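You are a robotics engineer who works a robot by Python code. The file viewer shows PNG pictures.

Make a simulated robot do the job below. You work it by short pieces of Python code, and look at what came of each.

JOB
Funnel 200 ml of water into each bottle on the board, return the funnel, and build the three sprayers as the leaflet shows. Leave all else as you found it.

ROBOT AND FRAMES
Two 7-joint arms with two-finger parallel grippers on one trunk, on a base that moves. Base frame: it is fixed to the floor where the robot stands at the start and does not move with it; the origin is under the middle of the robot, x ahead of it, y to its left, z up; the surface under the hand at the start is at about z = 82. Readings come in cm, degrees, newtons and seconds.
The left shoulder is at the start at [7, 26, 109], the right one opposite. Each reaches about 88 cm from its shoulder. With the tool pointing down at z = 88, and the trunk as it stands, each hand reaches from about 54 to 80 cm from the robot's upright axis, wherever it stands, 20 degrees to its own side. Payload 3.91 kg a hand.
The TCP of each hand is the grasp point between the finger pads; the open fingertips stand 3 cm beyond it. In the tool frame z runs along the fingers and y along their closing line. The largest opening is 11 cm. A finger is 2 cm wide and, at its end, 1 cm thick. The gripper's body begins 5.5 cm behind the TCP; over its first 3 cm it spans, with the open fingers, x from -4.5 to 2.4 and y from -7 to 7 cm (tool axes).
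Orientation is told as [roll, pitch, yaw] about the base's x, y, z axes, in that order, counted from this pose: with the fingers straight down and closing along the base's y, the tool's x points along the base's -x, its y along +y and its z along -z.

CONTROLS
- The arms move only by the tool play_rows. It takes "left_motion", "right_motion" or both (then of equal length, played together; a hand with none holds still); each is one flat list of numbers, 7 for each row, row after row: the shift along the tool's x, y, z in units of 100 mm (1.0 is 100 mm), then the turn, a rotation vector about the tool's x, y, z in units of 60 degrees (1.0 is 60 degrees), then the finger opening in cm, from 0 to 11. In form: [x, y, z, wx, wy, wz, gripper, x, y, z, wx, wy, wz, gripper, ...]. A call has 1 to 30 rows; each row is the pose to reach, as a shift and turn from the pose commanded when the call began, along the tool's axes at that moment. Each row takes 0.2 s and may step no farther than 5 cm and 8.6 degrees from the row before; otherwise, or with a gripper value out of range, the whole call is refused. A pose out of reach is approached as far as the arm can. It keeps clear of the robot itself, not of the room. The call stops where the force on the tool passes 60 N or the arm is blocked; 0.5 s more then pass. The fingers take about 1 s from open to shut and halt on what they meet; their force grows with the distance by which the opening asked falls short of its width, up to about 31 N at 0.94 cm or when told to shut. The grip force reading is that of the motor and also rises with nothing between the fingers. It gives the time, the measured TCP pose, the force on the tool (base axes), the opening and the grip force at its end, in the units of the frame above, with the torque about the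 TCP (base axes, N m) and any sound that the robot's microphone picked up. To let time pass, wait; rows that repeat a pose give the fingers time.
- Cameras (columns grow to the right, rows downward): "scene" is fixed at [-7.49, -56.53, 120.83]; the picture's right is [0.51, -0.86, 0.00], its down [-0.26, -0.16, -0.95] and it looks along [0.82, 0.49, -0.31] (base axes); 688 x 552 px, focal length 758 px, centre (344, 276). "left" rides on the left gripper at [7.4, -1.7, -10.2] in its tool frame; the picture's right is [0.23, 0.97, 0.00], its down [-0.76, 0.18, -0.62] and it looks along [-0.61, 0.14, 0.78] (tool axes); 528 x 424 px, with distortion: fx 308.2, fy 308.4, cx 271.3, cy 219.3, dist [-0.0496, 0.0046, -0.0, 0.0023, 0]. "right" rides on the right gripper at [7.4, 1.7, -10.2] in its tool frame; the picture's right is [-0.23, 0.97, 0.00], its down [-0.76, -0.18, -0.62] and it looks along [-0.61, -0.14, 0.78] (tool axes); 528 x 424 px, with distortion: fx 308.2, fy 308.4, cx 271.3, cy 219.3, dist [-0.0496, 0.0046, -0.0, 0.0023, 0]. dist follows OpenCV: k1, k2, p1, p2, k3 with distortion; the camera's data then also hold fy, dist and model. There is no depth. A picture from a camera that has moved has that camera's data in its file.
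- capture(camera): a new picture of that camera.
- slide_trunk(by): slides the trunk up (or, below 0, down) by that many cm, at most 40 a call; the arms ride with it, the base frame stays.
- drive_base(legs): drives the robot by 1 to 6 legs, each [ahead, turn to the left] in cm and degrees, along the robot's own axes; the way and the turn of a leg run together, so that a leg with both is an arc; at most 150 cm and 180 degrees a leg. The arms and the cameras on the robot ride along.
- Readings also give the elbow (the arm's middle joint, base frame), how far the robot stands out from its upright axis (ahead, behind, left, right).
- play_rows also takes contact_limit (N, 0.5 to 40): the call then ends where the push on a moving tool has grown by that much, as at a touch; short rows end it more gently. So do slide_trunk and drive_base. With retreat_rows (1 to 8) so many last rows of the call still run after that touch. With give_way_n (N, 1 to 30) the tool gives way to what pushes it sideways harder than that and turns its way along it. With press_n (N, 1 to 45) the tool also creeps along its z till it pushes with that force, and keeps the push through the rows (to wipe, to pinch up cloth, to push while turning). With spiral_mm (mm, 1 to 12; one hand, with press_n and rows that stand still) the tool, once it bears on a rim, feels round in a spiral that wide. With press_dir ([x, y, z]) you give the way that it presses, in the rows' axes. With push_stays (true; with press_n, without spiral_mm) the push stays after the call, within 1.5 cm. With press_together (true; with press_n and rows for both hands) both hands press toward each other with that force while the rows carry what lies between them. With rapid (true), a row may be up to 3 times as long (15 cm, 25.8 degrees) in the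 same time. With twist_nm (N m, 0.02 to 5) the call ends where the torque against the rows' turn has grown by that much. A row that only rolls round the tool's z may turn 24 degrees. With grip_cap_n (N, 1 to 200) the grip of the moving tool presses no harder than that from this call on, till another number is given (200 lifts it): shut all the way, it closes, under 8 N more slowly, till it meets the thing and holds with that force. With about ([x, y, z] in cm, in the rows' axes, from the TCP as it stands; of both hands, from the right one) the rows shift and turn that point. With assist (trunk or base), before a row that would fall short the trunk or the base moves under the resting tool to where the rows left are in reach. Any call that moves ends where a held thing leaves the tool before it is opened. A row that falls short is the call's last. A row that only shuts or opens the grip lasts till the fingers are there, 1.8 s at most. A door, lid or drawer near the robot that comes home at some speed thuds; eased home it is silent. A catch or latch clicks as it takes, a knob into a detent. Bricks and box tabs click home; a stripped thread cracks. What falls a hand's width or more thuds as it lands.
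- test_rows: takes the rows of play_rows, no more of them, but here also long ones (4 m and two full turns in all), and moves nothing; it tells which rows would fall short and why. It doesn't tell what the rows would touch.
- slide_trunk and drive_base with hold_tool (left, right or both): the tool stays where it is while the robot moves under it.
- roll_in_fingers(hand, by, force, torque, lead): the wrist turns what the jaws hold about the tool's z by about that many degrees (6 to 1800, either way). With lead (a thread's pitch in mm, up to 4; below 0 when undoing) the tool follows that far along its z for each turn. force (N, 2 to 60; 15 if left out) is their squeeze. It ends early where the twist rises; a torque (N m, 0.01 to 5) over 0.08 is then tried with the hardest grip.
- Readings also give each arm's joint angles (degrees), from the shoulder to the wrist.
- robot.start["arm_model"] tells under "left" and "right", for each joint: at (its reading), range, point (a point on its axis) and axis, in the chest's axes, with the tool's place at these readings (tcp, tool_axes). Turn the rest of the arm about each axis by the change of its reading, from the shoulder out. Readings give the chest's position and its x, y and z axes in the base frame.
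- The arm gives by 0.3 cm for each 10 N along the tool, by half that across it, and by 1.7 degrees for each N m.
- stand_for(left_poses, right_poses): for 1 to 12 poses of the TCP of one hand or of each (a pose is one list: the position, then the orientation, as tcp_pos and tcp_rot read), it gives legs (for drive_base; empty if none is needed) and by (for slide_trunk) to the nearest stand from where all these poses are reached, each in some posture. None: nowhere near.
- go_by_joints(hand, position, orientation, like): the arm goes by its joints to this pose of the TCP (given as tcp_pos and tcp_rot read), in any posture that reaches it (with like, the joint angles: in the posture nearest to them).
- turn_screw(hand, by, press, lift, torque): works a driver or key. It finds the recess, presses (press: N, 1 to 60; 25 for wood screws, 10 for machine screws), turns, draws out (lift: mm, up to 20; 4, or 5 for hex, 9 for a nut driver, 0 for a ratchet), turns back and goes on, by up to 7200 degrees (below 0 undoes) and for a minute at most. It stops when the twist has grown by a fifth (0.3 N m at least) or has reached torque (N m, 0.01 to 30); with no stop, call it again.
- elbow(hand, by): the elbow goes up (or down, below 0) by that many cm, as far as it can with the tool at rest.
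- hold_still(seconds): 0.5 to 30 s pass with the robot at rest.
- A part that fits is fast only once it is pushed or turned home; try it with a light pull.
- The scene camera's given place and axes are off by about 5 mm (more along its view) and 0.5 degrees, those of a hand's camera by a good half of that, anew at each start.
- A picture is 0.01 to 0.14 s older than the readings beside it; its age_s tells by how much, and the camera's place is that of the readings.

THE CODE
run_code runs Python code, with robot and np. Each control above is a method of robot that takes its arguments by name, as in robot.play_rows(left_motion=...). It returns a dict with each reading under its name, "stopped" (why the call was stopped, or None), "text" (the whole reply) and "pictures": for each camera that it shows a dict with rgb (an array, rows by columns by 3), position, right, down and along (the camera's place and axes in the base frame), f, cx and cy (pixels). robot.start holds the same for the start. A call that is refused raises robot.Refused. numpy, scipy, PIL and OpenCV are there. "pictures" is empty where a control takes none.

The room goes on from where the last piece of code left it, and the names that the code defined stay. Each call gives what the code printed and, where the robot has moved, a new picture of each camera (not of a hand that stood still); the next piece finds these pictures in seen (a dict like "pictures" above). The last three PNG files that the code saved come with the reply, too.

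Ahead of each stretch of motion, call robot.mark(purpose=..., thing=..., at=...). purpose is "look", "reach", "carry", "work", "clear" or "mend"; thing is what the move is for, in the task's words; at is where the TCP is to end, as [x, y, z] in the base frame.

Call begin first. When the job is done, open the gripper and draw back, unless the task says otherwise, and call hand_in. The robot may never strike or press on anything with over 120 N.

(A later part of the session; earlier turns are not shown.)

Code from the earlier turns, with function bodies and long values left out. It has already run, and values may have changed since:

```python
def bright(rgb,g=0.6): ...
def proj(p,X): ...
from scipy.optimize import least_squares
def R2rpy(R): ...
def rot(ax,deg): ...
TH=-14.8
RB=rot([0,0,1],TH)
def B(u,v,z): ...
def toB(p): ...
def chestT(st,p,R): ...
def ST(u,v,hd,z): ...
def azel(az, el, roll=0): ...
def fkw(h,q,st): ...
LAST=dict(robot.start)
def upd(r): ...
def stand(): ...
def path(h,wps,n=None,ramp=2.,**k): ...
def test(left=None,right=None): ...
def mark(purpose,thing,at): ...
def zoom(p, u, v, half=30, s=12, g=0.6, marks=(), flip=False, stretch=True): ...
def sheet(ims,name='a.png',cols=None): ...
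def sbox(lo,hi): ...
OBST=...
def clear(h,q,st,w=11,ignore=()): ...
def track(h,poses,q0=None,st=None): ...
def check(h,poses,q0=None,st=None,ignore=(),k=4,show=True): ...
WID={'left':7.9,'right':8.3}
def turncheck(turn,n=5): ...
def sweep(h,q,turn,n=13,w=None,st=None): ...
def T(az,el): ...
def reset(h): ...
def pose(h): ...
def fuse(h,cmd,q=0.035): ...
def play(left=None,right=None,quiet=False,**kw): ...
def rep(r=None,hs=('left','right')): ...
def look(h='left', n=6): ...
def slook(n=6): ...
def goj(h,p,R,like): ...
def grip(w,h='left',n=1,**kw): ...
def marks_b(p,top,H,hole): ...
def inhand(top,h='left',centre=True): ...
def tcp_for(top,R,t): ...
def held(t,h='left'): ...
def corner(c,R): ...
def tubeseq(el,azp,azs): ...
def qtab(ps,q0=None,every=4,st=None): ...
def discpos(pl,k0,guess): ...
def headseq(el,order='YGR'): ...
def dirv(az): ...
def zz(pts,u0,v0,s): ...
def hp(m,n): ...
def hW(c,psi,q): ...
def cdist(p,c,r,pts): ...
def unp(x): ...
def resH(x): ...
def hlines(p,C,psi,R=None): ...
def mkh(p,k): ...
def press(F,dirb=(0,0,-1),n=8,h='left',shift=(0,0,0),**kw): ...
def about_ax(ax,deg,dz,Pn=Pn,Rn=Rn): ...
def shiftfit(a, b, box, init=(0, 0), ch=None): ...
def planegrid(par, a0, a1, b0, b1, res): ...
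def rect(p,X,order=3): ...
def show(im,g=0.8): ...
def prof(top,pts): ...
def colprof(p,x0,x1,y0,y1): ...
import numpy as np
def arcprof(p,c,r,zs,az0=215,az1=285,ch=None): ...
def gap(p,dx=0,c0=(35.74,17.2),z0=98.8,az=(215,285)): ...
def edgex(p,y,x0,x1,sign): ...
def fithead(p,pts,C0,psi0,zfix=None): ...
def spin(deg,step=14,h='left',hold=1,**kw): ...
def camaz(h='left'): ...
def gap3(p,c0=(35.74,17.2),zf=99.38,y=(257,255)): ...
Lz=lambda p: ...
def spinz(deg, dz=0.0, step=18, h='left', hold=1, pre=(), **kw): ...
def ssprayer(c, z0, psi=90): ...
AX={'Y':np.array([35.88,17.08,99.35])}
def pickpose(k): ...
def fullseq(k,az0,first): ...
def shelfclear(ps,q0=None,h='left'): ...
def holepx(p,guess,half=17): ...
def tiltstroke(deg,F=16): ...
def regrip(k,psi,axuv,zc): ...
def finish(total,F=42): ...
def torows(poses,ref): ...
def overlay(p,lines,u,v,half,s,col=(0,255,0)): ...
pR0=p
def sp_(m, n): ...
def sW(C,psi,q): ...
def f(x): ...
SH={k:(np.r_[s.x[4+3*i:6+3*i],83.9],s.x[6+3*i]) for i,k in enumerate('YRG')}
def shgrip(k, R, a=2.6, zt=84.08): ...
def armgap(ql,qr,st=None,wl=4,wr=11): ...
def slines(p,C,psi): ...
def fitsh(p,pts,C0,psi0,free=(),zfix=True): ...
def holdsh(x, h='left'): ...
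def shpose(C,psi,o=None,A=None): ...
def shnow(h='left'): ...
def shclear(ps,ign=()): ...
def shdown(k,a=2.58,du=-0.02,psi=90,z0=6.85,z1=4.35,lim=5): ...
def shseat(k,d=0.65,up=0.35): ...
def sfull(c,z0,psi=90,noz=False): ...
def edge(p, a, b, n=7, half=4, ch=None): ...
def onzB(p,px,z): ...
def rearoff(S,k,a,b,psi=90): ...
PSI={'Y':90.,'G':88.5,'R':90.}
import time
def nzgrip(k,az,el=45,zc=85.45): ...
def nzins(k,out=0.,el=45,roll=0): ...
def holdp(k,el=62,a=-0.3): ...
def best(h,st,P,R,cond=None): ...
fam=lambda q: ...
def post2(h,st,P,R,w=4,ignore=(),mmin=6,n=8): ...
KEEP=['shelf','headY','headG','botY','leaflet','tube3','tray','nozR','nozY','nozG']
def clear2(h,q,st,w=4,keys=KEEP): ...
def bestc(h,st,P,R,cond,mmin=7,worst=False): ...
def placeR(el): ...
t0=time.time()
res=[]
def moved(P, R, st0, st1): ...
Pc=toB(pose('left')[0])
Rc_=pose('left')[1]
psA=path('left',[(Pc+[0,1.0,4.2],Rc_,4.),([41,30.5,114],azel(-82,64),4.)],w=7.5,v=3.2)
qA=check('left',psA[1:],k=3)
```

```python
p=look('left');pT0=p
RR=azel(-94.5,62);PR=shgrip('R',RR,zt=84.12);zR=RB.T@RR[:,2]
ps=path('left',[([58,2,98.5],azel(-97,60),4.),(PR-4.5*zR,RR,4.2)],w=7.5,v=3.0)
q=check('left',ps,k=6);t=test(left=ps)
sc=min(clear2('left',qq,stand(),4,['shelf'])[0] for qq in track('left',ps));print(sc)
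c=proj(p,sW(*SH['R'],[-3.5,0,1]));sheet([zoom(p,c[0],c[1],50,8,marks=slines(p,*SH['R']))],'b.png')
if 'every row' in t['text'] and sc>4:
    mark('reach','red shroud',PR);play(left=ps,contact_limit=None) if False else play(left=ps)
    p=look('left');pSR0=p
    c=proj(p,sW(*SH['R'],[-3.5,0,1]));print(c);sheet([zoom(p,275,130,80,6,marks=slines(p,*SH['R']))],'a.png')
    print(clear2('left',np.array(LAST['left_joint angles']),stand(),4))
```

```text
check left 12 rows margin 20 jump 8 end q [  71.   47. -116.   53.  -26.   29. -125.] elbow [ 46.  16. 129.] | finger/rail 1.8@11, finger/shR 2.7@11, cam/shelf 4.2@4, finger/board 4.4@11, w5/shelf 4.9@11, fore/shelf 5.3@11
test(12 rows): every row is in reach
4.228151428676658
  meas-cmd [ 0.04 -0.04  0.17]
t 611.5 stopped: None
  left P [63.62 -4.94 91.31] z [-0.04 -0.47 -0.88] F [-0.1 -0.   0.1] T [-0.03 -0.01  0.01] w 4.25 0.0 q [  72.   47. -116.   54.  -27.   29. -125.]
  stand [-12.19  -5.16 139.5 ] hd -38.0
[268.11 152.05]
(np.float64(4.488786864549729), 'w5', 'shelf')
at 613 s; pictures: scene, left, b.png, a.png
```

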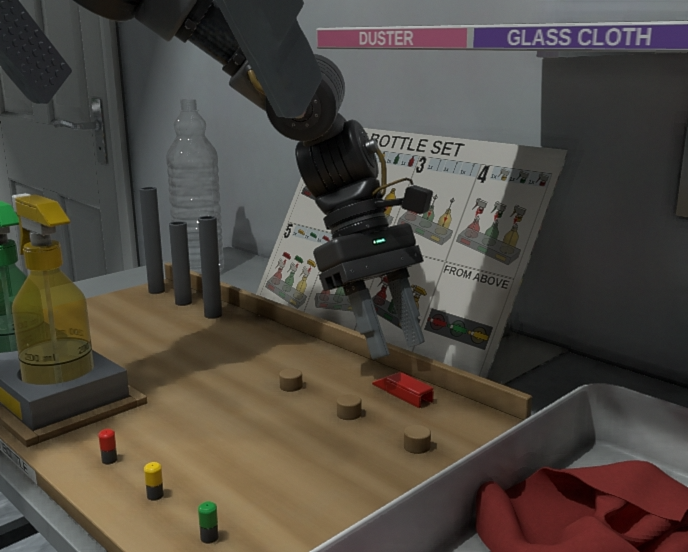

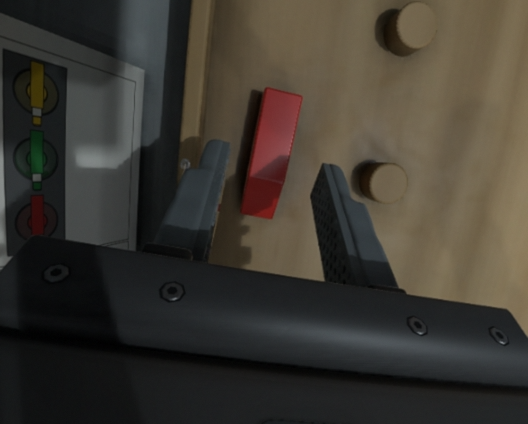

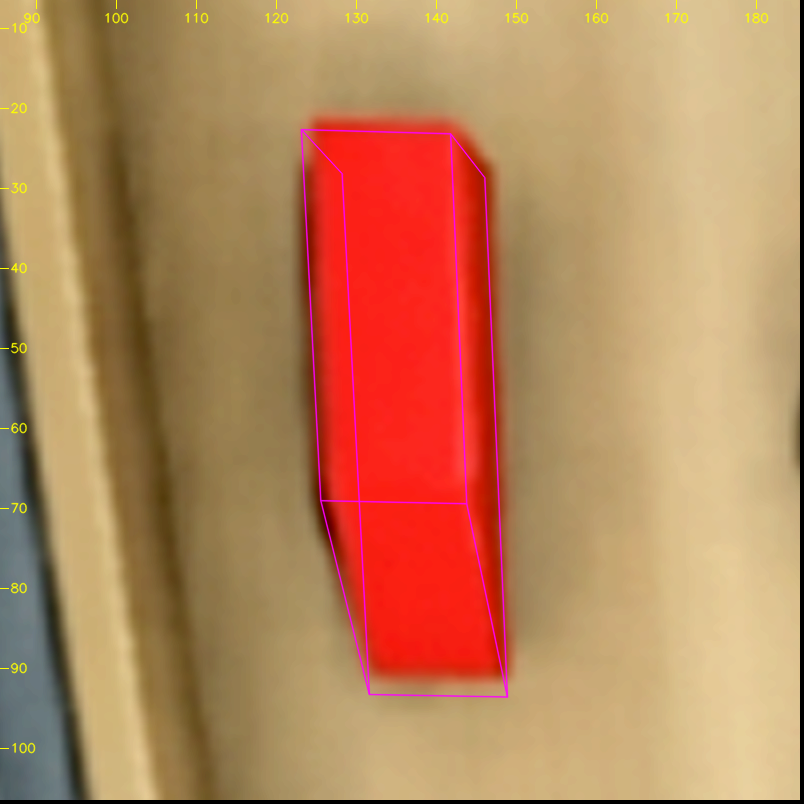

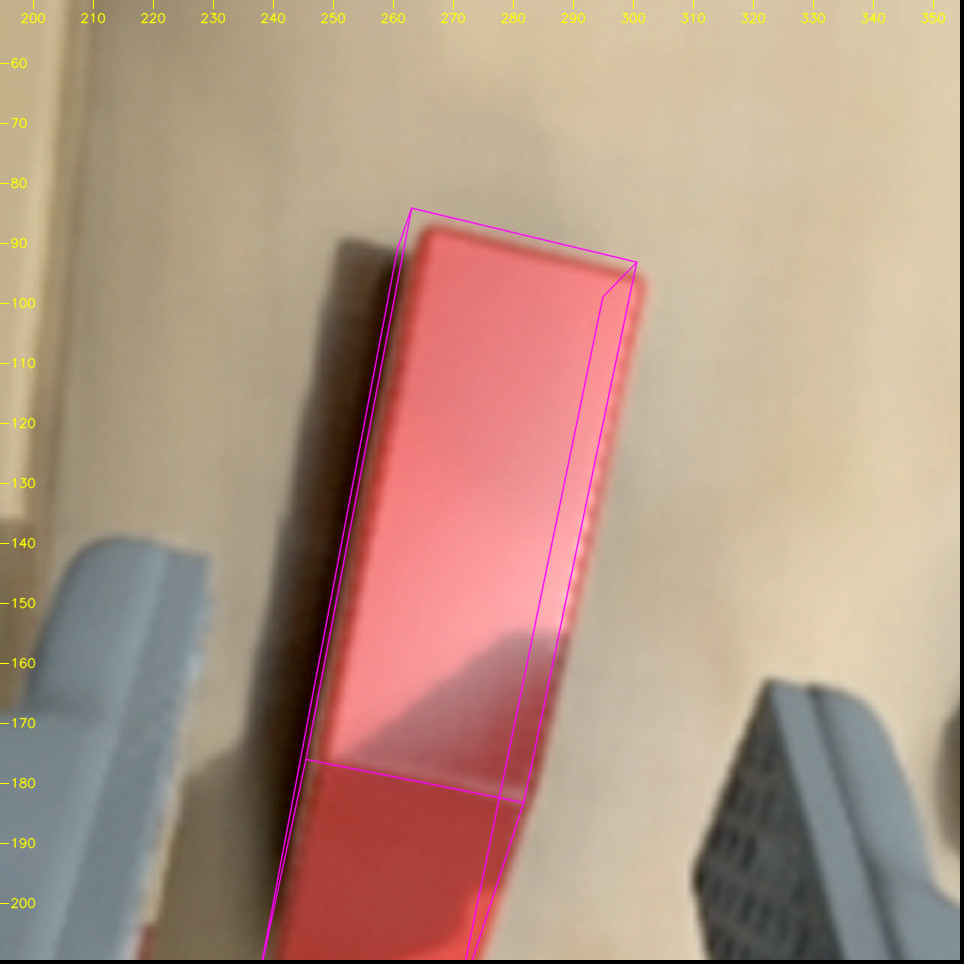

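```python
x=fitsh(p,dict(zip(['TFl','TFr','TBl','TBr'],zz([(423,222),(650,275),(319,760),(537,803)],195,50,6))),*SH['R'])
SH['R']=(np.r_[x[:2],83.9],x[3])
RR=azel(SH['R'][1],62);PR=shgrip('R',RR,a=2.5,zt=84.15);print(PR)
ps=path('left',[(PR-2*zR,RR,3.2),(PR,RR,3.2)],v=1.8)+[(B(*PR),RR,0.)]
check('left',ps,k=4,ignore=('shR','board','table'))
r=play(left=ps,contact_limit=8)
p=look('left');pSR1=p
sheet([zoom(p,270,185,96,5,marks=slines(p,*SH['R']))],'a.png')
```

```text
[ 62.99 -10.75  83.9  -94.62] [ 0.4 -1.  -0.  -0.8 -0.1  1.  -0.2  1.  -0.2]
[63.29 -7.06 87.27]
 check left 6 rows margin 31 jump 3 end q [  66.   40. -116.   43.  -22.   32. -124.] elbow [ 45.  12. 126.] | finger/rail 0.9@4, body/rail 3.5@4, body/pegY 4.8@4, body/leaflet 4.9@4
  meas-cmd [0.06 0.18 0.02]
t 618.6 stopped: None
  left P [63.32 -6.97 87.28] z [-0.04 -0.47 -0.88] F [ 0.3  0.5 -0.3] T [-0.04  0.05  0.01] w 2.14 31.2 q [  66.   40. -116.   43.  -23.   33. -124.]
  stand [-12.18  -5.18 139.5 ] hd -38.0
at 620 s; pictures: scene, left, a.png
```

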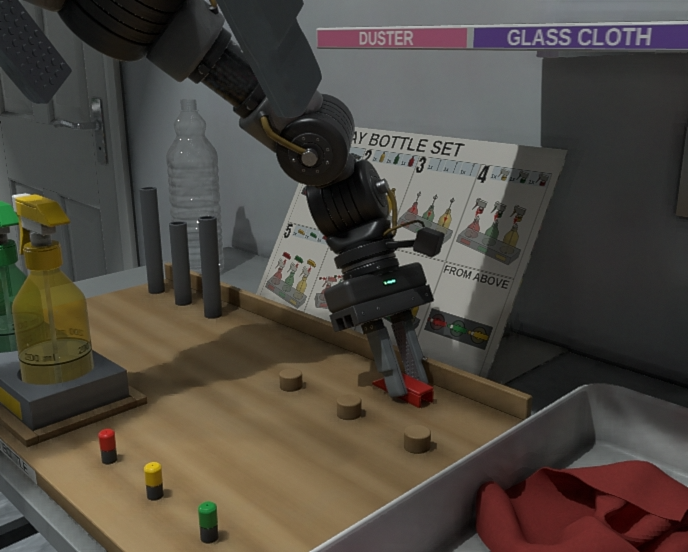

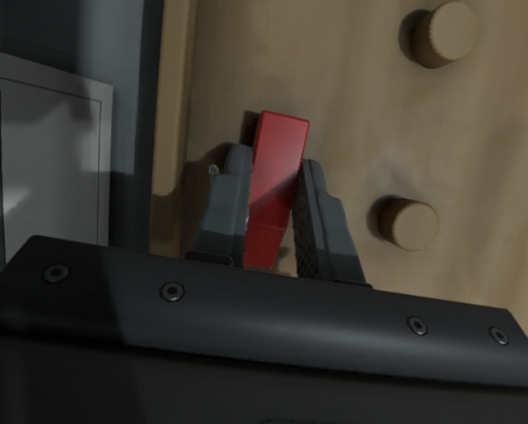

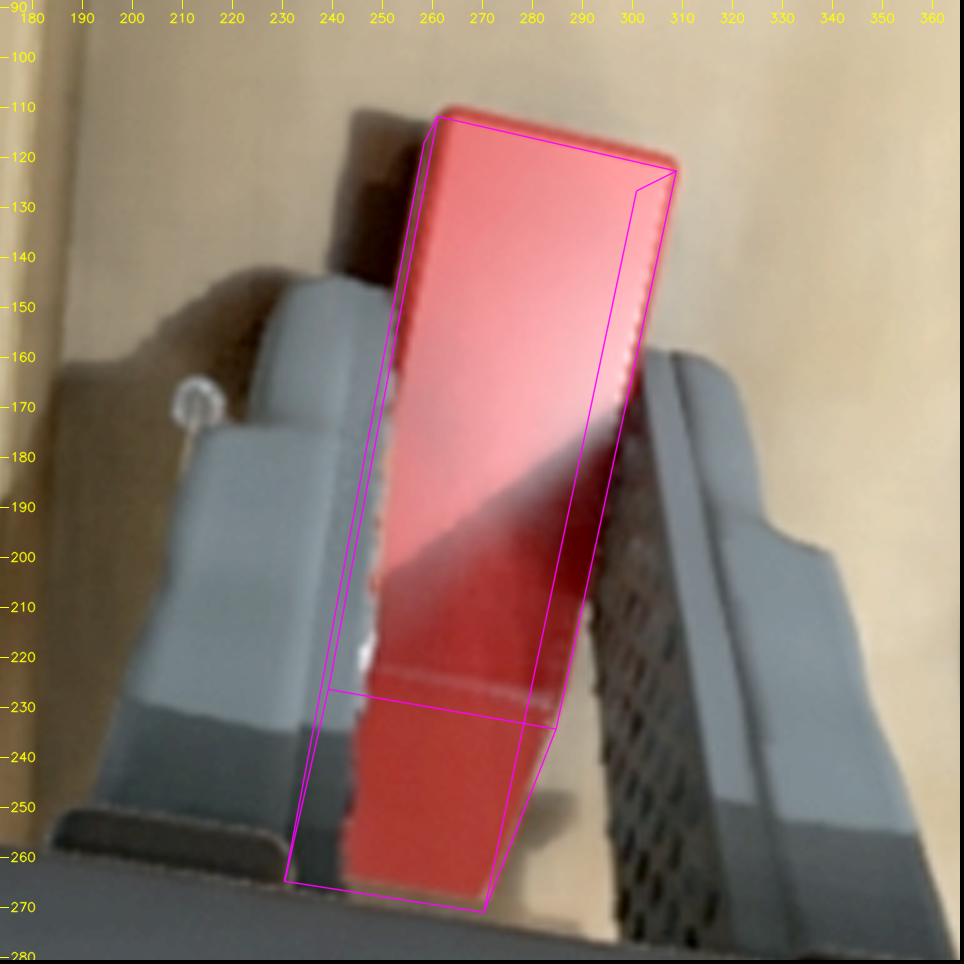

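```python
pts=dict(zip(['TFl','TFr','TBr','TTr'],zz([(441,101),(681,156),(557,714),(487,901)],174,89,5)))
x=fitsh(p,pts,*SH['R']);x2=fitsh(p,pts,*SH['R'],zfix=False);x=(x+x2)/2
oS,AS=holdsh(x);print(oS,AS.round(3))
for stn in [(-7,4,24,139.4),(-7,8,24,139.4),(-7,8,12,139.4)]:
    st=ST(*stn);print(stn)
    for n,h,(P,R) in [('place','left',shpose(AX['R']+[0,2.55,4.9],90)),('pickR','left',nzgrip('R',-20)),('pickY','left',nzgrip('Y',-35)),('pickG','left',nzgrip('G',-50)),('insR','left',nzins('R')),('insY','left',nzins('Y')),('holdR','right',holdp('R',75)),('holdG','right',holdp('G',75)),('holdY','right',holdp('Y',75))]:
        m,q=best(h,st,P,R,fam)
        print('  ',n,round(m),None if q is None else q.round(),None if q is None else toB(fkw(h,q,st)[2][3]).round())
def rp(P,R): return [float(v) for v in B(*P)]+[float(v) for v in R2rpy(R)]
print(robot.stand_for(left_poses=[rp(*shpose(AX['R']+[0,2.55,4.9],90)),rp(*nzgrip('G',-50)),rp(*nzins('R')),rp(*nzins('Y'))],right_poses=[rp(*holdp('R',75)),rp(*holdp('Y',75))])['text'])
```

```text
[ 62.97 -10.88  83.9  -94.69] [ 0.1 -0.1 -0.2 -0.   0.4  0.2 -0.3 -0.1 -0. ]
[ 62.97 -10.88  83.89 -94.69] [ 0.1 -0.1 -0.2 -0.   0.4  0.2 -0.3 -0.1]
[1.87 0.03 4.83] [[ 0.88  0.    0.47]
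 [ 0.   -1.    0.  ]
 [ 0.47  0.   -0.88]]
(-7, 4, 24, 139.4)
   place 12 [  99.   -6. -134.   89.  -72.   -0.   70.] [ 25.  40. 143.]
   pickR 23 [  28.    0.  -95.   88.   17.  -57. -138.] [  6.  35. 106.]
   pickY 16 [  27.   -7.  -90.   79.    0.  -49. -140.] [  7.  30. 106.]
   pickG 6 [  27.  -17.  -87.   65.  -13.  -39. -144.] [ 10.  24. 108.]
   insR 33 [  82.   30. -114.   61.  -51.   51.   16.] [ 13.  59. 134.]
   insY 44 [  81.   22. -103.   92.  -40.   22.   50.] [ 17.  56. 133.]
   holdR 8 [ 77. -15. -90.  56. -70. -13. -89.] [ 37.   9. 131.]
   holdG 25 [  90.    2. -108.   95.  -59.   -9.  -63.] [ 44.   0. 138.]
   holdY 26 [  94.   18. -111.  118.  -58.  -13.  -60.] [ 47. -10. 141.]
(-7, 8, 24, 139.4)
   place 12 [  99.  -11. -133.   89.  -72.    2.   74.] [ 26.  41. 143.]
   pickR 17 [  27.   -6.  -97.   82.   20.  -58. -139.] [  7.  35. 106.]
   pickY 10 [  25.  -13.  -91.   73.    4.  -48. -143.] [  7.  30. 106.]
   pickG -1 None None
   insR 36 [  82.   30. -111.   69.  -48.   45.   24.] [ 13.  63. 133.]
   insY 42 [  79.   19. -100.   93.  -42.   18.   52.] [ 18.  58. 132.]
   holdR 15 [ 79.  -8. -95.  71. -68. -12. -80.] [ 40.   9. 132.]
   holdG 29 [  93.    6. -113.  104.  -54.  -10.  -59.] [ 45.   1. 140.]
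   holdY 20 [  90.   25. -106.  124.  -64.  -16.  -61.] [ 48. -10. 139.]
(-7, 8, 12, 139.4)
   place 12 [ 100.    2. -135.  103.  -72.   -2.   86.] [ 31.  42. 144.]
   pickR 25 [  30.    2. -101.   89.   32.  -63. -137.] [ 13.  37. 106.]
   pickY 18 [  29.   -5.  -93.   81.   10.  -54. -136.] [ 13.  33. 106.]
   pickG 9 [  30.  -14.  -88.   68.   -6.  -43. -138.] [ 15.  27. 108.]
   insR 39 [  80.   51. -108.   84.  -44.   37.   27.] [ 14.  67. 134.]
   insY 38 [ 72.  36. -91. 106. -46.   9.  55.] [ 21.  60. 130.]
   holdR -1 None None
   holdG 18 [  84.   -5. -100.   88.  -66.   -9.  -75.] [ 40.  -2. 135.]
   holdY 32 [  97.    9. -114.  112.  -52.   -8.  -68.] [ 43. -11. 143.]
legs: None
by: None
at 623 s; pictures: scene
```

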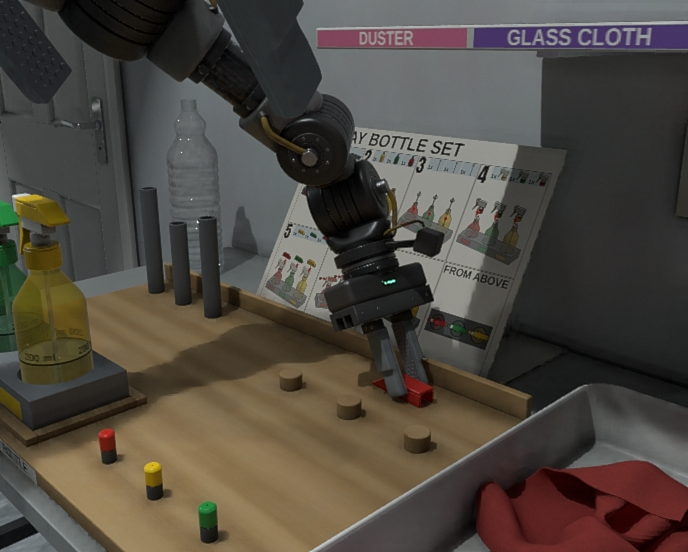

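```python
def holdp(k,el=66,a=0.9):
    R=T(PSI[k],el);z=RB.T@R[:,2];c=AX[k]+a*dirv(PSI[k])+[0,0,5.15];return c-3*z,R
for stn in [(-7,4,24,139.4),(-7,2,24,139.4),(-7,4,20,139.4),(-7,1,22,139.4),(-7,0,26,139.4),(-7,2,24,134)]:
    st=ST(*stn);print(stn,end=' ')
    for n,h,(P,R) in [('place','left',shpose(AX['R']+[0,2.55,4.9],90)),('pickR','left',nzgrip('R',-20)),('pickY','left',nzgrip('Y',-35)),('pickG','left',nzgrip('G',-50)),('pickG65','left',nzgrip('G',-65)),('insR','left',nzins('R')),('insY','left',nzins('Y')),('holdR','right',holdp('R')),('holdG','right',holdp('G')),('holdY','right',holdp('Y'))]:
        m,q=best(h,st,P,R,fam);print(n,round(m),end=', ')
    print()
def legs_to(st,legs,n=8):
    u,v=toB([st[0],st[1],0])[:2];hd=st[2]-TH;out=[]
    for d,a in legs:
        for i in range(n):
            hm=hd+a/n/2;u+=d/n*np.cos(np.radians(hm));v+=d/n*np.sin(np.radians(hm));hd+=a/n;out.append((u,v,hd,st[3]))
    return out
def solvelegs(goal,back0=-14):
    f=lambda x:list(np.array(legs_to(stand(),[(x[0],x[1]),(x[2],goal[2]-(stand()[2]-TH)-x[1])])[-1][:2])-goal[:2])+[0.02*x[0]]+[0.02*(x[1]-25)]
    s=least_squares(f,[back0,25,18]);x=s.x;return [[float(x[0]),float(x[1])],[float(x[2]),float(goal[2]-(stand()[2]-TH)-x[1])]]
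LG=solvelegs(np.array([-7,2,24]));print(LG,np.round(legs_to(stand(),LG)[-1],1))
```

```text
(-7, 4, 24, 139.4) place 12, pickR 23, pickY 16, pickG 6, pickG65 5, insR 33, insY 44, holdR 14, holdG 30, holdY 24, 
(-7, 2, 24, 139.4) place 12, pickR 26, pickY 19, pickG 9, pickG65 8, insR 31, insY 43, holdR 10, holdG 28, holdY 27, 
(-7, 4, 20, 139.4) place 12, pickR 26, pickY 19, pickG 9, pickG65 9, insR 34, insY 44, holdR 8, holdG 26, holdY 28, 
(-7, 1, 22, 139.4) place 12, pickR 29, pickY 21, pickG 12, pickG65 11, insR 31, insY 43, holdR 5, holdG 24, holdY 30, 
(-7, 0, 26, 139.4) place 13, pickR 27, pickY 20, pickG 10, pickG65 9, insR 27, insY 42, holdR 10, holdG 27, holdY 28, 
(-7, 2, 24, 134) place 13, pickR 27, pickY 19, pickG 10, pickG65 9, insR 31, insY 43, holdR 11, holdG 27, holdY 23, 
[[-12.893476601645213, 26.19496382599027], [17.147899552212962, 35.77074957121958]] [ -7.    2.   24.  139.5]
at 623 s; pictures: none, as the robot has not moved
```

```python
LG=solvelegs(np.array([-7,1,26]));print(LG)
P0=toB(pose('left')[0]);zR=RB.T@pose('left')[1][:,2]
ps=path('left',[(P0-4*zR+[-0.5,0,0],None,0.),([56,2,98.5],azel(-85,60),0.),([45,4,114.5],azel(-35,70),0.)],w=7.5,v=3.0)
q=check('left',ps,k=6,ignore=('shR','board','table','rail'));test(left=ps);shclear(ps,('shR','board','table'))
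def drivecheck(legs,ql,qr,wl=2.1,wr=11):
    for h,q,w in (('left',ql,wl),('right',qr,wr)):
        m={}
        for i,s in enumerate(legs_to(stand(),legs)):
            for k,v in clear(h,q,ST(*s),w,('shR',)).items():
                if v<m.get(k,(99,))[0]: m[k]=(v,i)
        print('  drive',h,', '.join('%s/%s %.1f@%d'%(*kk,*v) for kk,v in sorted(m.items(),key=lambda a:a[1][0])[:3]),'end',toB(fkw(h,q,ST(*s))[0]).round(),'elbow',toB(fkw(h,q,ST(*s))[2][3]).round())
drivecheck(LG,q,np.array(LAST['right_joint angles']))
```

```text
[[-10.46907876507941, 25.95398421545834], [14.968604451087645, 38.01172918175151]]
 check left 15 rows margin 5 jump 16 end q [ 102.   76. -104.  139.  -78.  -17.  -26.] elbow [ 41.  32. 141.] | cam/shelf 3.8@9, body/leaflet 5.2@0, w5/shelf 5.2@1, body/pegY 5.3@0, fore/shelf 5.5@0, finger/pegY 7.3@3
test(15 rows): every row is in reach
 shroud clear rail 2.7@0, pegY 5.3@3, pegG 6.4@0, leaflet 7.7@0
  drive left finger/headY 5.3@3, finger/headG 7.4@4, finger/botY 10.4@3 end [ 10.  56. 115.] elbow [-17.  65. 141.]
  drive right finger/headY 12.8@14, finger/headG 16.4@15, finger/botY 17.9@15 end [ 31.  19. 122.] elbow [ 47. -12. 147.]
at 626 s; pictures: scene
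```

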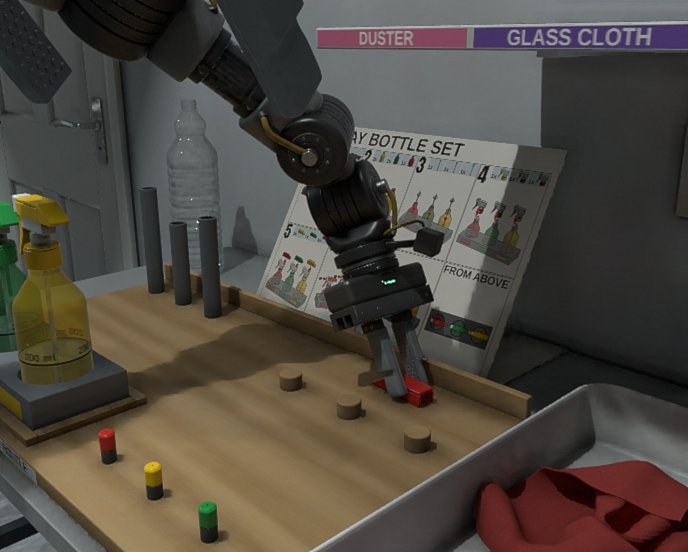

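```python
for e,az in (([47,1,113],-80),([46,-1,113],-90),([47,3,113],-70)):
    ps=path('left',[(P0-4*zR+[-0.5,0,0],None,0.),([55,1.5,98],azel(-92,60),0.),(e,azel(az,63),0.)],w=7.5,v=3.0)
    q=check('left',ps,k=4,ignore=('shR','board','table','rail'));drivecheck(LG,q,np.array(LAST['right_joint angles']));print(armgap(q,np.array(LAST['right_joint angles'])))
```

```text
check left 14 rows margin 19 jump 9 end q [  96.   82. -103.  125.  -56.   -3.  -91.] elbow [ 39.  35. 140.] | cam/shelf 2.0@9, body/leaflet 5.2@0, w5/shelf 5.2@1, body/pegY 5.3@0
  drive left finger/headY 3.9@4, finger/headG 5.9@6, cam/shelf 8.8@0 end [ 13.  57. 113.] elbow [-21.  64. 140.]
  drive right finger/headY 12.8@14, finger/headG 16.4@15, finger/botY 17.9@15 end [ 31.  19. 122.] elbow [ 47. -12. 147.]
(np.float64(31.4), 'body', 'finger')
 check left 14 rows margin 20 jump 10 end q [  99.   79. -107.  124.  -56.    1.  -98.] elbow [ 40.  34. 140.] | cam/shelf 1.2@9, body/shelf 3.9@13, body/leaflet 5.2@0, w5/shelf 5.2@1
  drive left finger/headY 3.9@4, finger/headG 5.9@6, cam/shelf 8.0@0 end [ 15.  55. 113.] elbow [-19.  65. 140.]
  drive right finger/headY 12.8@14, finger/headG 16.4@15, finger/botY 17.9@15 end [ 31.  19. 122.] elbow [ 47. -12. 147.]
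(np.float64(30.2), 'body', 'finger')
 check left 14 rows margin 16 jump 9 end q [  94.   86. -101.  128.  -58.   -8.  -83.] elbow [ 37.  37. 139.] | cam/shelf 3.1@9, body/leaflet 5.2@0, w5/shelf 5.2@1, body/pegY 5.3@0
  drive left finger/headY 3.9@4, finger/headG 5.8@5, finger/botY 9.0@3 end [ 12.  58. 113.] elbow [-23.  64. 139.]
  drive right finger/headY 12.8@14, finger/headG 16.4@15, finger/botY 17.9@15 end [ 31.  19. 122.] elbow [ 47. -12. 147.]
(np.float64(32.0), 'upper', 'body')
at 626 s; pictures: none, as the robot has not moved
```

```python
ps=path('left',[(P0-4*zR+[-0.5,0,0],None,0.),([52,3.5,96.5],azel(-90,60),0.),([47.5,4,113],azel(-78,63),0.)],w=7.5,v=3.0)
q=check('left',ps,k=5,ignore=('shR','board','table','rail'));drivecheck(LG,q,np.array(LAST['right_joint angles']));t=test(left=ps);shclear(ps,('shR','board','table'))
cm=min(clear2('left',qq,stand(),2.1)[0] for qq in track('left',ps));print(cm)
if cm>3.8 and 'every row' in t['text']:
    mark('carry','red shroud',[47.5,4,113]);play(left=ps);OBST.pop('shR')
    drivecheck(LG,np.array(LAST['left_joint angles']),np.array(LAST['right_joint angles']))
```

```text
check left 14 rows margin 20 jump 10 end q [  99.   87. -106.  124.  -57.   -2.  -94.] elbow [ 37.  38. 139.] | cam/shelf 4.9@9, w5/shelf 5.2@1, body/leaflet 5.2@0, body/pegY 5.3@0, fore/shelf 5.5@0
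  drive left finger/headY 4.0@3, finger/headG 5.8@5, finger/botY 9.0@3 end [ 11.  59. 113.] elbow [-24.  63. 139.]
  drive right finger/headY 12.8@14, finger/headG 16.4@15, finger/botY 17.9@15 end [ 31.  19. 122.] elbow [ 47. -12. 147.]
test(14 rows): every row is in reach
 shroud clear rail 2.7@0, pegY 4.1@3, pegG 6.5@0, leaflet 7.7@0
4.901863968072519
  meas-cmd [-0.02 -0.23  0.02]
t 632.0 stopped: None
  left P [ 47.49   3.9  113.01] z [ 0.1  -0.44 -0.89] F [-0.4 -0.1  0.5] T [ 0.02 -0.01 -0.01] w 2.14 31.0 q [ 92.  86. -98. 125. -58.  -2. -93.]
  stand [-12.16  -5.17 139.5 ] hd -38.0
  drive left finger/headY 4.2@4, finger/headG 6.0@5, finger/botY 9.2@3 end [ 11.  59. 113.] elbow [-24.  64. 139.]
  drive right finger/headY 12.8@14, finger/headG 16.4@15, finger/botY 17.9@15 end [ 31.  19. 122.] elbow [ 47. -12. 147.]
at 632 s; pictures: scene, left
```

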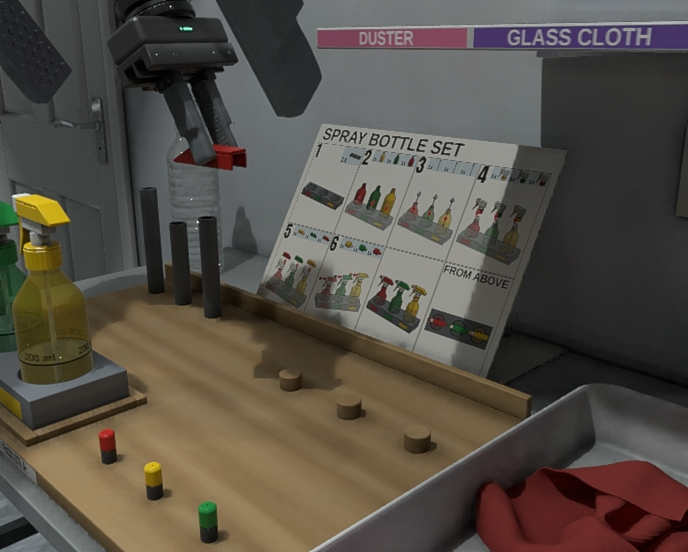

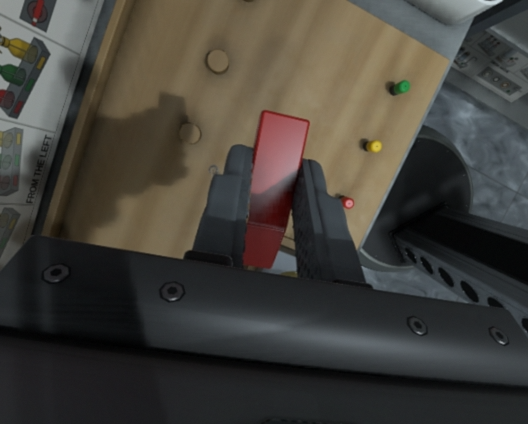

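```python
pics={k:v for k,v in globals().items() if isinstance(v,dict) and 'rgb' in v and 'position' in v}
def sees(X):
    out=[]
    for k,q in pics.items():
        try:
            d=B(*X)-np.array(q['position']);zc=d@np.array(q['along'])
            if zc<5: continue
            if np.hypot(d@np.array(q['right']),d@np.array(q['down']))/zc>1.1: continue
            px=proj(q,B(*X))
            H,W=q['rgb'].shape[:2]
            if 5<px[0]<W-5 and 5<px[1]<(H-5 if W>600 else 250): out.append((k,px.round()))
        except Exception as e: pass
    return out
for X in ([56,-12,145],[60,-20,135],[-24,70,139],[5,75,125],[-10,72,130]): print(X,sees(X))
```

```text
[56, -12, 145] []
[60, -20, 135] []
[-24, 70, 139] [('tc', array([429.,  63.]))]
[5, 75, 125] []
[-10, 72, 130] [('tc', array([452.,  31.]))]
at 632 s; pictures: none, as the robot has not moved
```

```python
print([(k,toB(np.array(q['position'])).round(),(RB.T@np.array(q['along'])).round(2)) for k,q in pics.items() if (RB.T@np.array(q['along']))[2]>-0.45 and q['rgb'].shape[1]<600])
ims=[pics[k]['rgb'] for k in pics if (RB.T@np.array(pics[k]['along']))[2]>-0.45 and pics[k]['rgb'].shape[1]<600][:9]
sheet([np.ascontiguousarray(bright(i,0.7)[::-1,::-1]).astype(np.uint8) for i in ims],'a.png',3)
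```

```text
[('p1', array([44.,  8., 95.]), array([ 0.9 , -0.36, -0.24])), ('L1', array([ 36.,  71., 108.]), array([ 0.89, -0.46,  0.05])), ('pg', array([44.,  8., 94.]), array([ 0.9 , -0.36, -0.24])), ('L2', array([57., 54., 89.]), array([ 0.84, -0.03,  0.54])), ('L3', array([66., 53., 89.]), array([ 0.84, -0.03,  0.53])), ('R3', array([ 26.,  38., 102.]), array([ 0.58,  0.8 , -0.13])), ('R4', array([29., 45., 93.]), array([ 0.59,  0.8 , -0.12])), ('R5', array([29., 45., 93.]), array([ 0.59,  0.8 , -0.12])), ('R6', array([ 42.,  31., 111.]), array([ 0.84,  0.54, -0.12])), ('R7', array([ 44.,  29., 108.]), array([ 0.71,  0.69, -0.12])), ('pl', array([ 29.,  51., 106.]), array([ 0.52, -0.82, -0.25])), ('R8', array([ 43.,  30., 108.]), array([ 0.8 ,  0.59, -0.11])), ('R9', array([ 43.,  30., 104.]), array([ 0.8 ,  0.59, -0.13])), ('Rref', array([ 43.,  30., 104.]), array([ 0.8 ,  0.59, -0.13])), ('L4', array([ 32.,  47., 107.]), array([ 0.88, -0.38,  0.3 ])), ('R10', array([ 37.,   9., 113.]), array([ 0.68,  0.73, -0.12])), ('L5', array([ 27.,  23., 107.]), array([ 0.91, -0.32,  0.25])), ('R11', array([ 36., -13., 111.]), array([ 0.65,  0.75, -0.12])), ('R12', array([ 26.,  23., 116.]), array([-0.24,  0.95, -0.21])), ('R13', array([ 31., -16., 116.]), array([ 0.79,  0.57, -0.21])), ('L6', array([ 42.,  56., 103.]), array([ 0.95, -0.23,  0.22])), ('L7', array([ 33.,  48., 112.]), array([ 0.93, -0.3 ,  0.22])), ('R14', array([ 18., -23., 125.]), array([ 0.83,  0.51, -0.21])), ('L8', array([ 39.,  26., 121.]), array([ 0.45, -0.81, -0.37])), ('c8', array([ 39.,  26., 121.]), array([ 0.45, -0.81, -0.37])), ('tc', array([  7.,   0., -10.]), array([-0.62, -0.02,  0.78])), ('pr0', array([ 18., -23., 125.]), array([ 0.83,  0.52, -0.21])), ('plT', array([ 50.,  48., 105.]), array([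 0.92, -0.37, -0.13])), ('pl1', array([ 33.,  31., 106.]), array([ 0.22, -0.97, -0.12])), ('plG', array([ 32.,  42., 104.]), array([ 0.31, -0.94, -0.12])), ('prH', array([ 18., -23., 125.]), array([ 0.83,  0.52, -0.21])), ('plR', array([ 30.,  52., 102.]), array([ 0.44, -0.89, -0.12])), ('plH', array([45.,  8., 95.]), array([ 0.88, -0.4 , -0.24])), ('pA', array([ 34.,  30., 110.]), array([ 0.15, -0.96, -0.24])), ('l0', array([ 34.,  30., 111.]), array([ 0.15, -0.96, -0.24])), ('l2', array([ 45.,  26., 110.]), array([-0.66, -0.71, -0.24])), ('pgG', array([ 44., -11.,  94.]), array([ 0.9 , -0.36, -0.24])), ('l0G', array([ 30.,  40., 108.]), array([ 0.43, -0.87, -0.25])), ('pgR', array([44., -2., 94.]), array([ 0.9 , -0.35, -0.24])), ('pr_', array([ 18., -23., 125.]), array([ 0.83,  0.52, -0.21]))]
a.png offsets [(0, 0), (532, 0), (1064, 0), (0, 428), (532, 428), (1064, 428), (0, 856), (532, 856), (1064, 856)]
at 632 s; pictures: a.png
```

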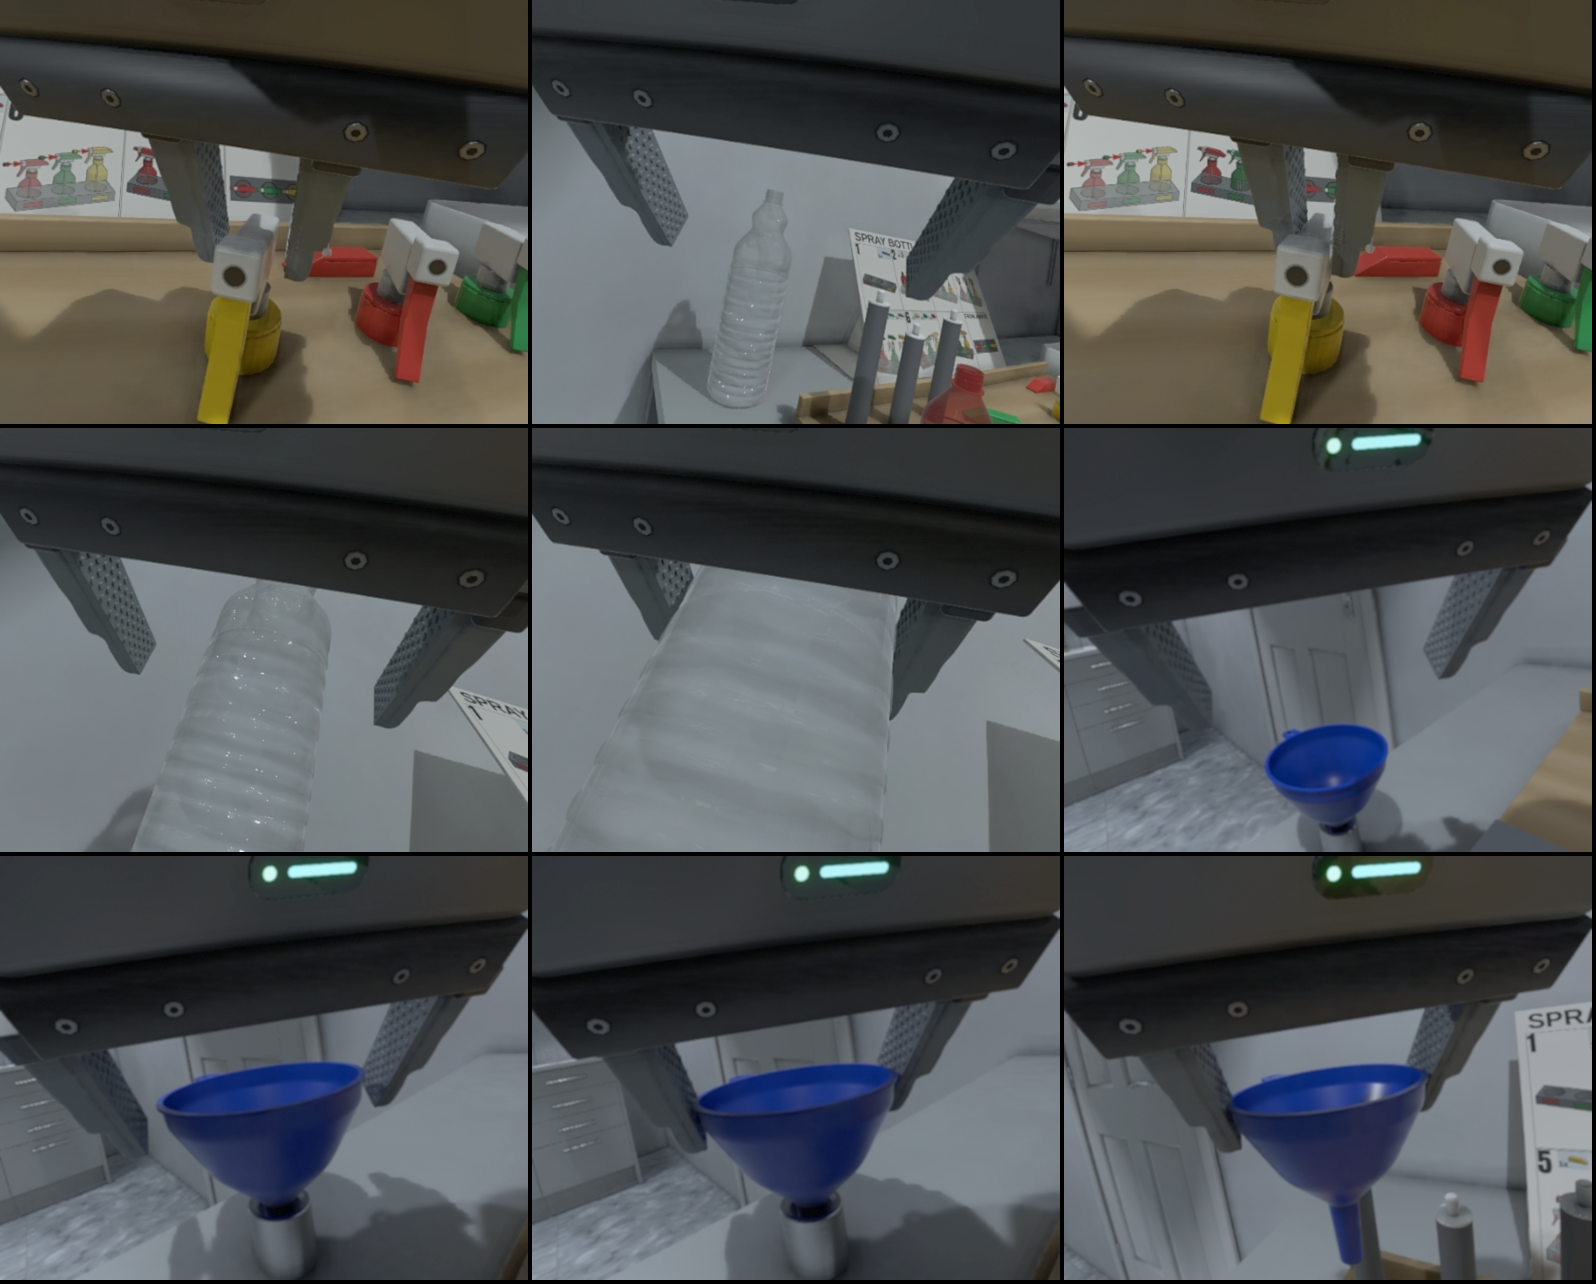

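```python
OBST['above']=sbox([54,-90,122],[92,-4.4,220]);KEEP.append('above')
goal=np.array([-9,1.0,25.5]);st=ST(*goal,139.5)
for n,h,(P,R) in [('place','left',shpose(AX['R']+[0,2.55,4.9],90)),('pickR','left',nzgrip('R',-20)),('pickY','left',nzgrip('Y',-35)),('pickG','left',nzgrip('G',-50)),('insR','left',nzins('R',2)),('insY','left',nzins('Y')),('holdR','right',holdp('R')),('holdG','right',holdp('G')),('holdY','right',holdp('Y'))]:
    m,q=best(h,st,P,R,fam);print(n,round(m),q.round(),clear2(h,q,st,4,['above','shelf']))
LG=solvelegs(goal);print(LG);drivecheck(LG,np.array(LAST['left_joint angles']),np.array(LAST['right_joint angles']))
```

```text
place 13 [  98.   -6. -134.   81.  -71.    0.   61.] (np.float64(29.908204274030645), 'fore', 'above')
pickR 25 [  31.    2.  -92.   87.    8.  -54. -133.] (np.float64(28.30806040146251), 'cam', 'shelf')
pickY 17 [  32.   -6.  -91.   78.   -6.  -46. -133.] (np.float64(26.095147662945735), 'cam', 'shelf')
pickG 7 [  30.  -16.  -86.   64.  -17.  -36. -142.] (np.float64(25.24875069254576), 'cam', 'shelf')
insR 18 [  82.   17. -129.   34.  -51.   73.    8.] (np.float64(55.89046462930848), 'finger', 'shelf')
insY 42 [  82.   20. -105.   84.  -42.   29.   45.] (np.float64(31.670569198025976), 'body', 'shelf')
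holdR 11 [ 75. -12. -88.  54. -60. -14.  84.] (np.float64(14.729723271071006), 'upper', 'above')
holdG 29 [  84.    6. -102.   91.  -55.  -15.  108.] (np.float64(4.786956748569895), 'upper', 'above')
holdY 30 [  88.   22. -105.  114.  -54.  -18.  111.] (np.float64(1.5961018240484721), 'upper', 'above')
[[-11.035563479270621, 25.632417351167096], [13.39693192690918, 37.83329604604276]]
  drive left finger/headY 4.2@3, finger/headG 6.0@5, finger/botY 9.2@3 end [ 10.  58. 113.] elbow [-25.  64. 139.]
  drive right upper/above 2.6@15, elbow/above 2.7@15, fore/above 3.4@15 end [ 29.  18. 122.] elbow [ 45. -13. 147.]
at 632 s; pictures: none, as the robot has not moved
```

```python
mark('carry','red shroud',[10,58,113])
r=robot.drive_base(legs=LG);upd(r);reset('left');reset('right');rep(r,('left','right'))
```

```text
t 636.3 stopped: None
  left P [  9.54  58.62 112.94] z [ 0.44 -0.11 -0.89] F [-0.1 -0.   0.5] T [ 0.01 -0.02  0.  ] w 2.14 30.9 q [ 91.  86. -97. 124. -58.  -2. -93.]
  right P [ 29.15  18.57 121.5 ] z [ 0.1   0.64 -0.77] F [ 0.6 -0.5  0.2] T [-0.01  0.02 -0.01] w 11.02 0.0 q [102.  19. -96. 137. -60. -29. 149.]
  stand [ -9.14   1.04 139.34] hd 25.5
at 637 s; pictures: scene, right, left
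```

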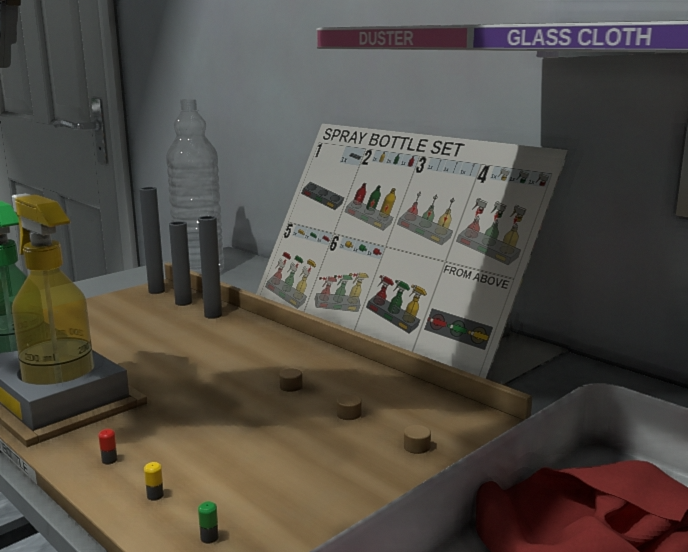

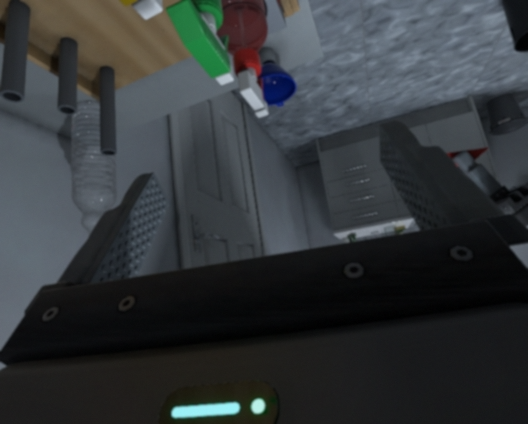

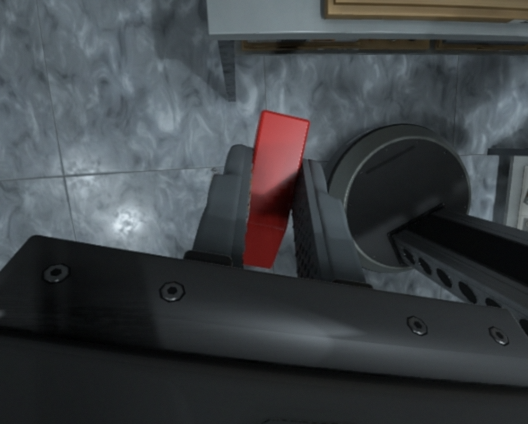

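```python
def both(L,Rr):
    n=max(len(L),len(Rr));return L+[L[-1]]*(n-len(L)),Rr+[Rr[-1]]*(n-len(Rr))
def gaps(L,Rr,wl=2,wr=4.5,ql=None,qr=None,st=None):
    L,Rr=both(L,Rr);QL=track('left',L,ql,st);QR=track('right',Rr,qr,st)
    g=[armgap(a,b,st,wl if l[2]<0.01 else l[2],wr if r_[2]<0.01 else r_[2])+(i,) for i,(a,b,l,r_) in enumerate(zip(QL,QR,L,Rr)) if a is not None and b is not None];print(' arm gap',min(g));return min(g)[0]
x=fithead(pR0,dict(zip(['TBn','TBf'],[(0,0),(0,0)])),AX['R'],90) if False else None
Ph,Rh=shpose(AX['R']+[0,1.9,7.3],90);print(Ph)
psL=path('left',[([23,50,110.5],azel(35,66),0.),(Ph+[-1.2,1.6,2.4],azel(80,63),0.),(Ph,Rh,0.)],w=7.5,v=3.0)
psR=path('right',[([34,9,119],T(86,56),4.5)],n=10)
WID['left']=2.1
check('left',psL,k=5);check('right',psR,k=4);shclear(psL);gaps(psL,psR);L_,R_=both(psL,psR);test(left=L_,right=R_)
```

```text
[ 35.89  37.98 106.08]
 check left 16 rows margin 13 jump 15 end q [ 101.   -7. -134.   84.  -71.    3.   63.] elbow [ 22.  37. 144.] | finger/headR 0.9@15, finger/headG 4.7@15, body/headG 4.8@15, finger/botR 6.0@15, w7/headG 8.3@15
 check right 10 rows margin 5 jump 3 end q [100.  39. -98. 139. -56. -17. 126.] elbow [ 46. -25. 144.] | upper/above 1.8@5, elbow/above 2.0@5, fore/above 2.6@5, finger/headY 10.9@6
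 shroud clear headR 0.7@15, headG 1.0@15, botG 5.6@15, botR 5.8@15
 arm gap (np.float64(10.1), 'w5', 'body', 15)
test(16 rows): every row is in reach
at 640 s; pictures: scene
```

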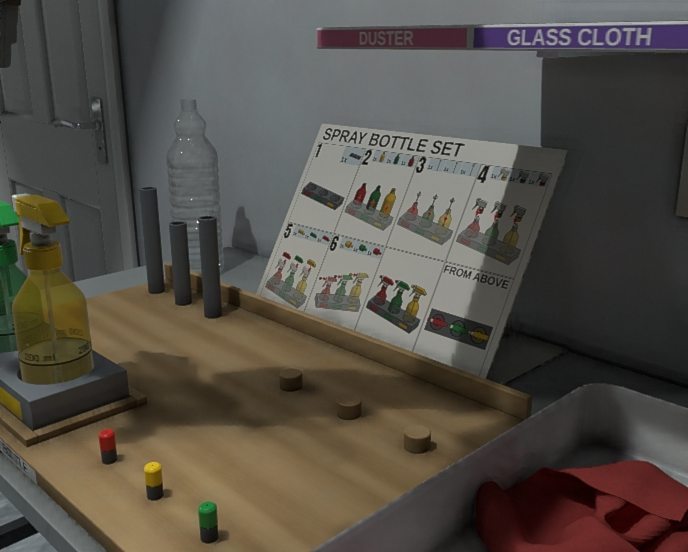

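```python
Pf,_=shpose(AX['R']+[0,2.55,4.9],90);psL2=psL+path('left',[(Pf,Rh,0.)],start=psL[-1][:2],v=1)
for P,R in (([29.15,18.57,121.5],pose('right')[1]),([31,14,119],T(83,54)),([32,14,116],T(84,56))):
    psR=path('right',[(P,R,4.5)],n=8);check('right',psR,k=3);gaps(psL2,psR)
```

```text
check right 8 rows margin 8 jump 0 end q [102.  19. -96. 136. -60. -29. 149.] elbow [ 45. -12. 147.] | upper/above 2.8@7, elbow/above 2.9@7, fore/above 3.6@7
 arm gap (np.float64(1.7), 'w5', 'body', 15)
 check right 8 rows margin 6 jump 2 end q [101.  27. -99. 138. -57. -25. 139.] elbow [ 46. -18. 145.] | upper/above 1.9@7, elbow/above 2.1@7, fore/above 2.7@7
 arm gap (np.float64(5.7), 'w5', 'body', 15)
 check right 8 rows margin 8 jump 3 end q [  96.   28. -100.  135.  -57.  -26.  132.] elbow [ 46. -18. 142.] | upper/above 1.5@7, elbow/above 1.9@7, fore/above 2.3@7
 arm gap (np.float64(6.3), 'w5', 'body', 19)
at 640 s; pictures: none, as the robot has not moved
```

```python
psR=path('right',[([30.5,14,118.5],T(83,54),4.5)],n=8);check('right',psR,k=3);gaps(psL2,psR)
L_,R_=both(psL,psR);mark('carry','red shroud',Ph)
play(left=L_,right=R_);p=look('left');pSR2=p
C,psn,_,_=shnow();print(shnow())
sheet([zoom(p,285,105,45,10,marks=slines(p,C,psn)+hlines(p,AX['R'],90)[:2]),zoom(p,285,105,45,10)],'a.png')
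```

```text
check right 8 rows margin 5 jump 2 end q [ 100.   26. -100.  139.  -57.  -27.  140.] elbow [ 46. -17. 145.] | upper/above 1.9@7, elbow/above 2.1@7, fore/above 2.7@7
 arm gap (np.float64(5.9), 'w5', 'body', 15)
  meas-cmd [ 0.12 -0.18  0.04]
  meas-cmd [-0.04 -0.02  0.05]
t 643.6 stopped: None
  left P [ 35.96  37.88 106.11] z [ 0.    0.47 -0.88] F [-0.4 -0.3  0.1] T [-0.02 -0.01  0.02] w 2.14 30.4 q [ 100.   -6. -130.   83.  -75.    1.   61.]
  right P [ 30.48  13.99 118.53] z [ 0.07  0.58 -0.81] F [-0.1  0.5  0.4] T [ 0.01 -0.02  0.03] w 4.51 0.1 q [ 99.  26. -98. 139. -60. -26. 140.]
  stand [ -8.97   1.22 139.38] hd 25.5
(array([ 35.99,  41.8 , 102.72]), np.float64(90.0317670084579), np.float64(-0.03888313531267562), np.float64(-0.08126408413711814))
a.png offsets [(0, 0), (904, 0)]
at 645 s; pictures: scene, right, left, a.png
```

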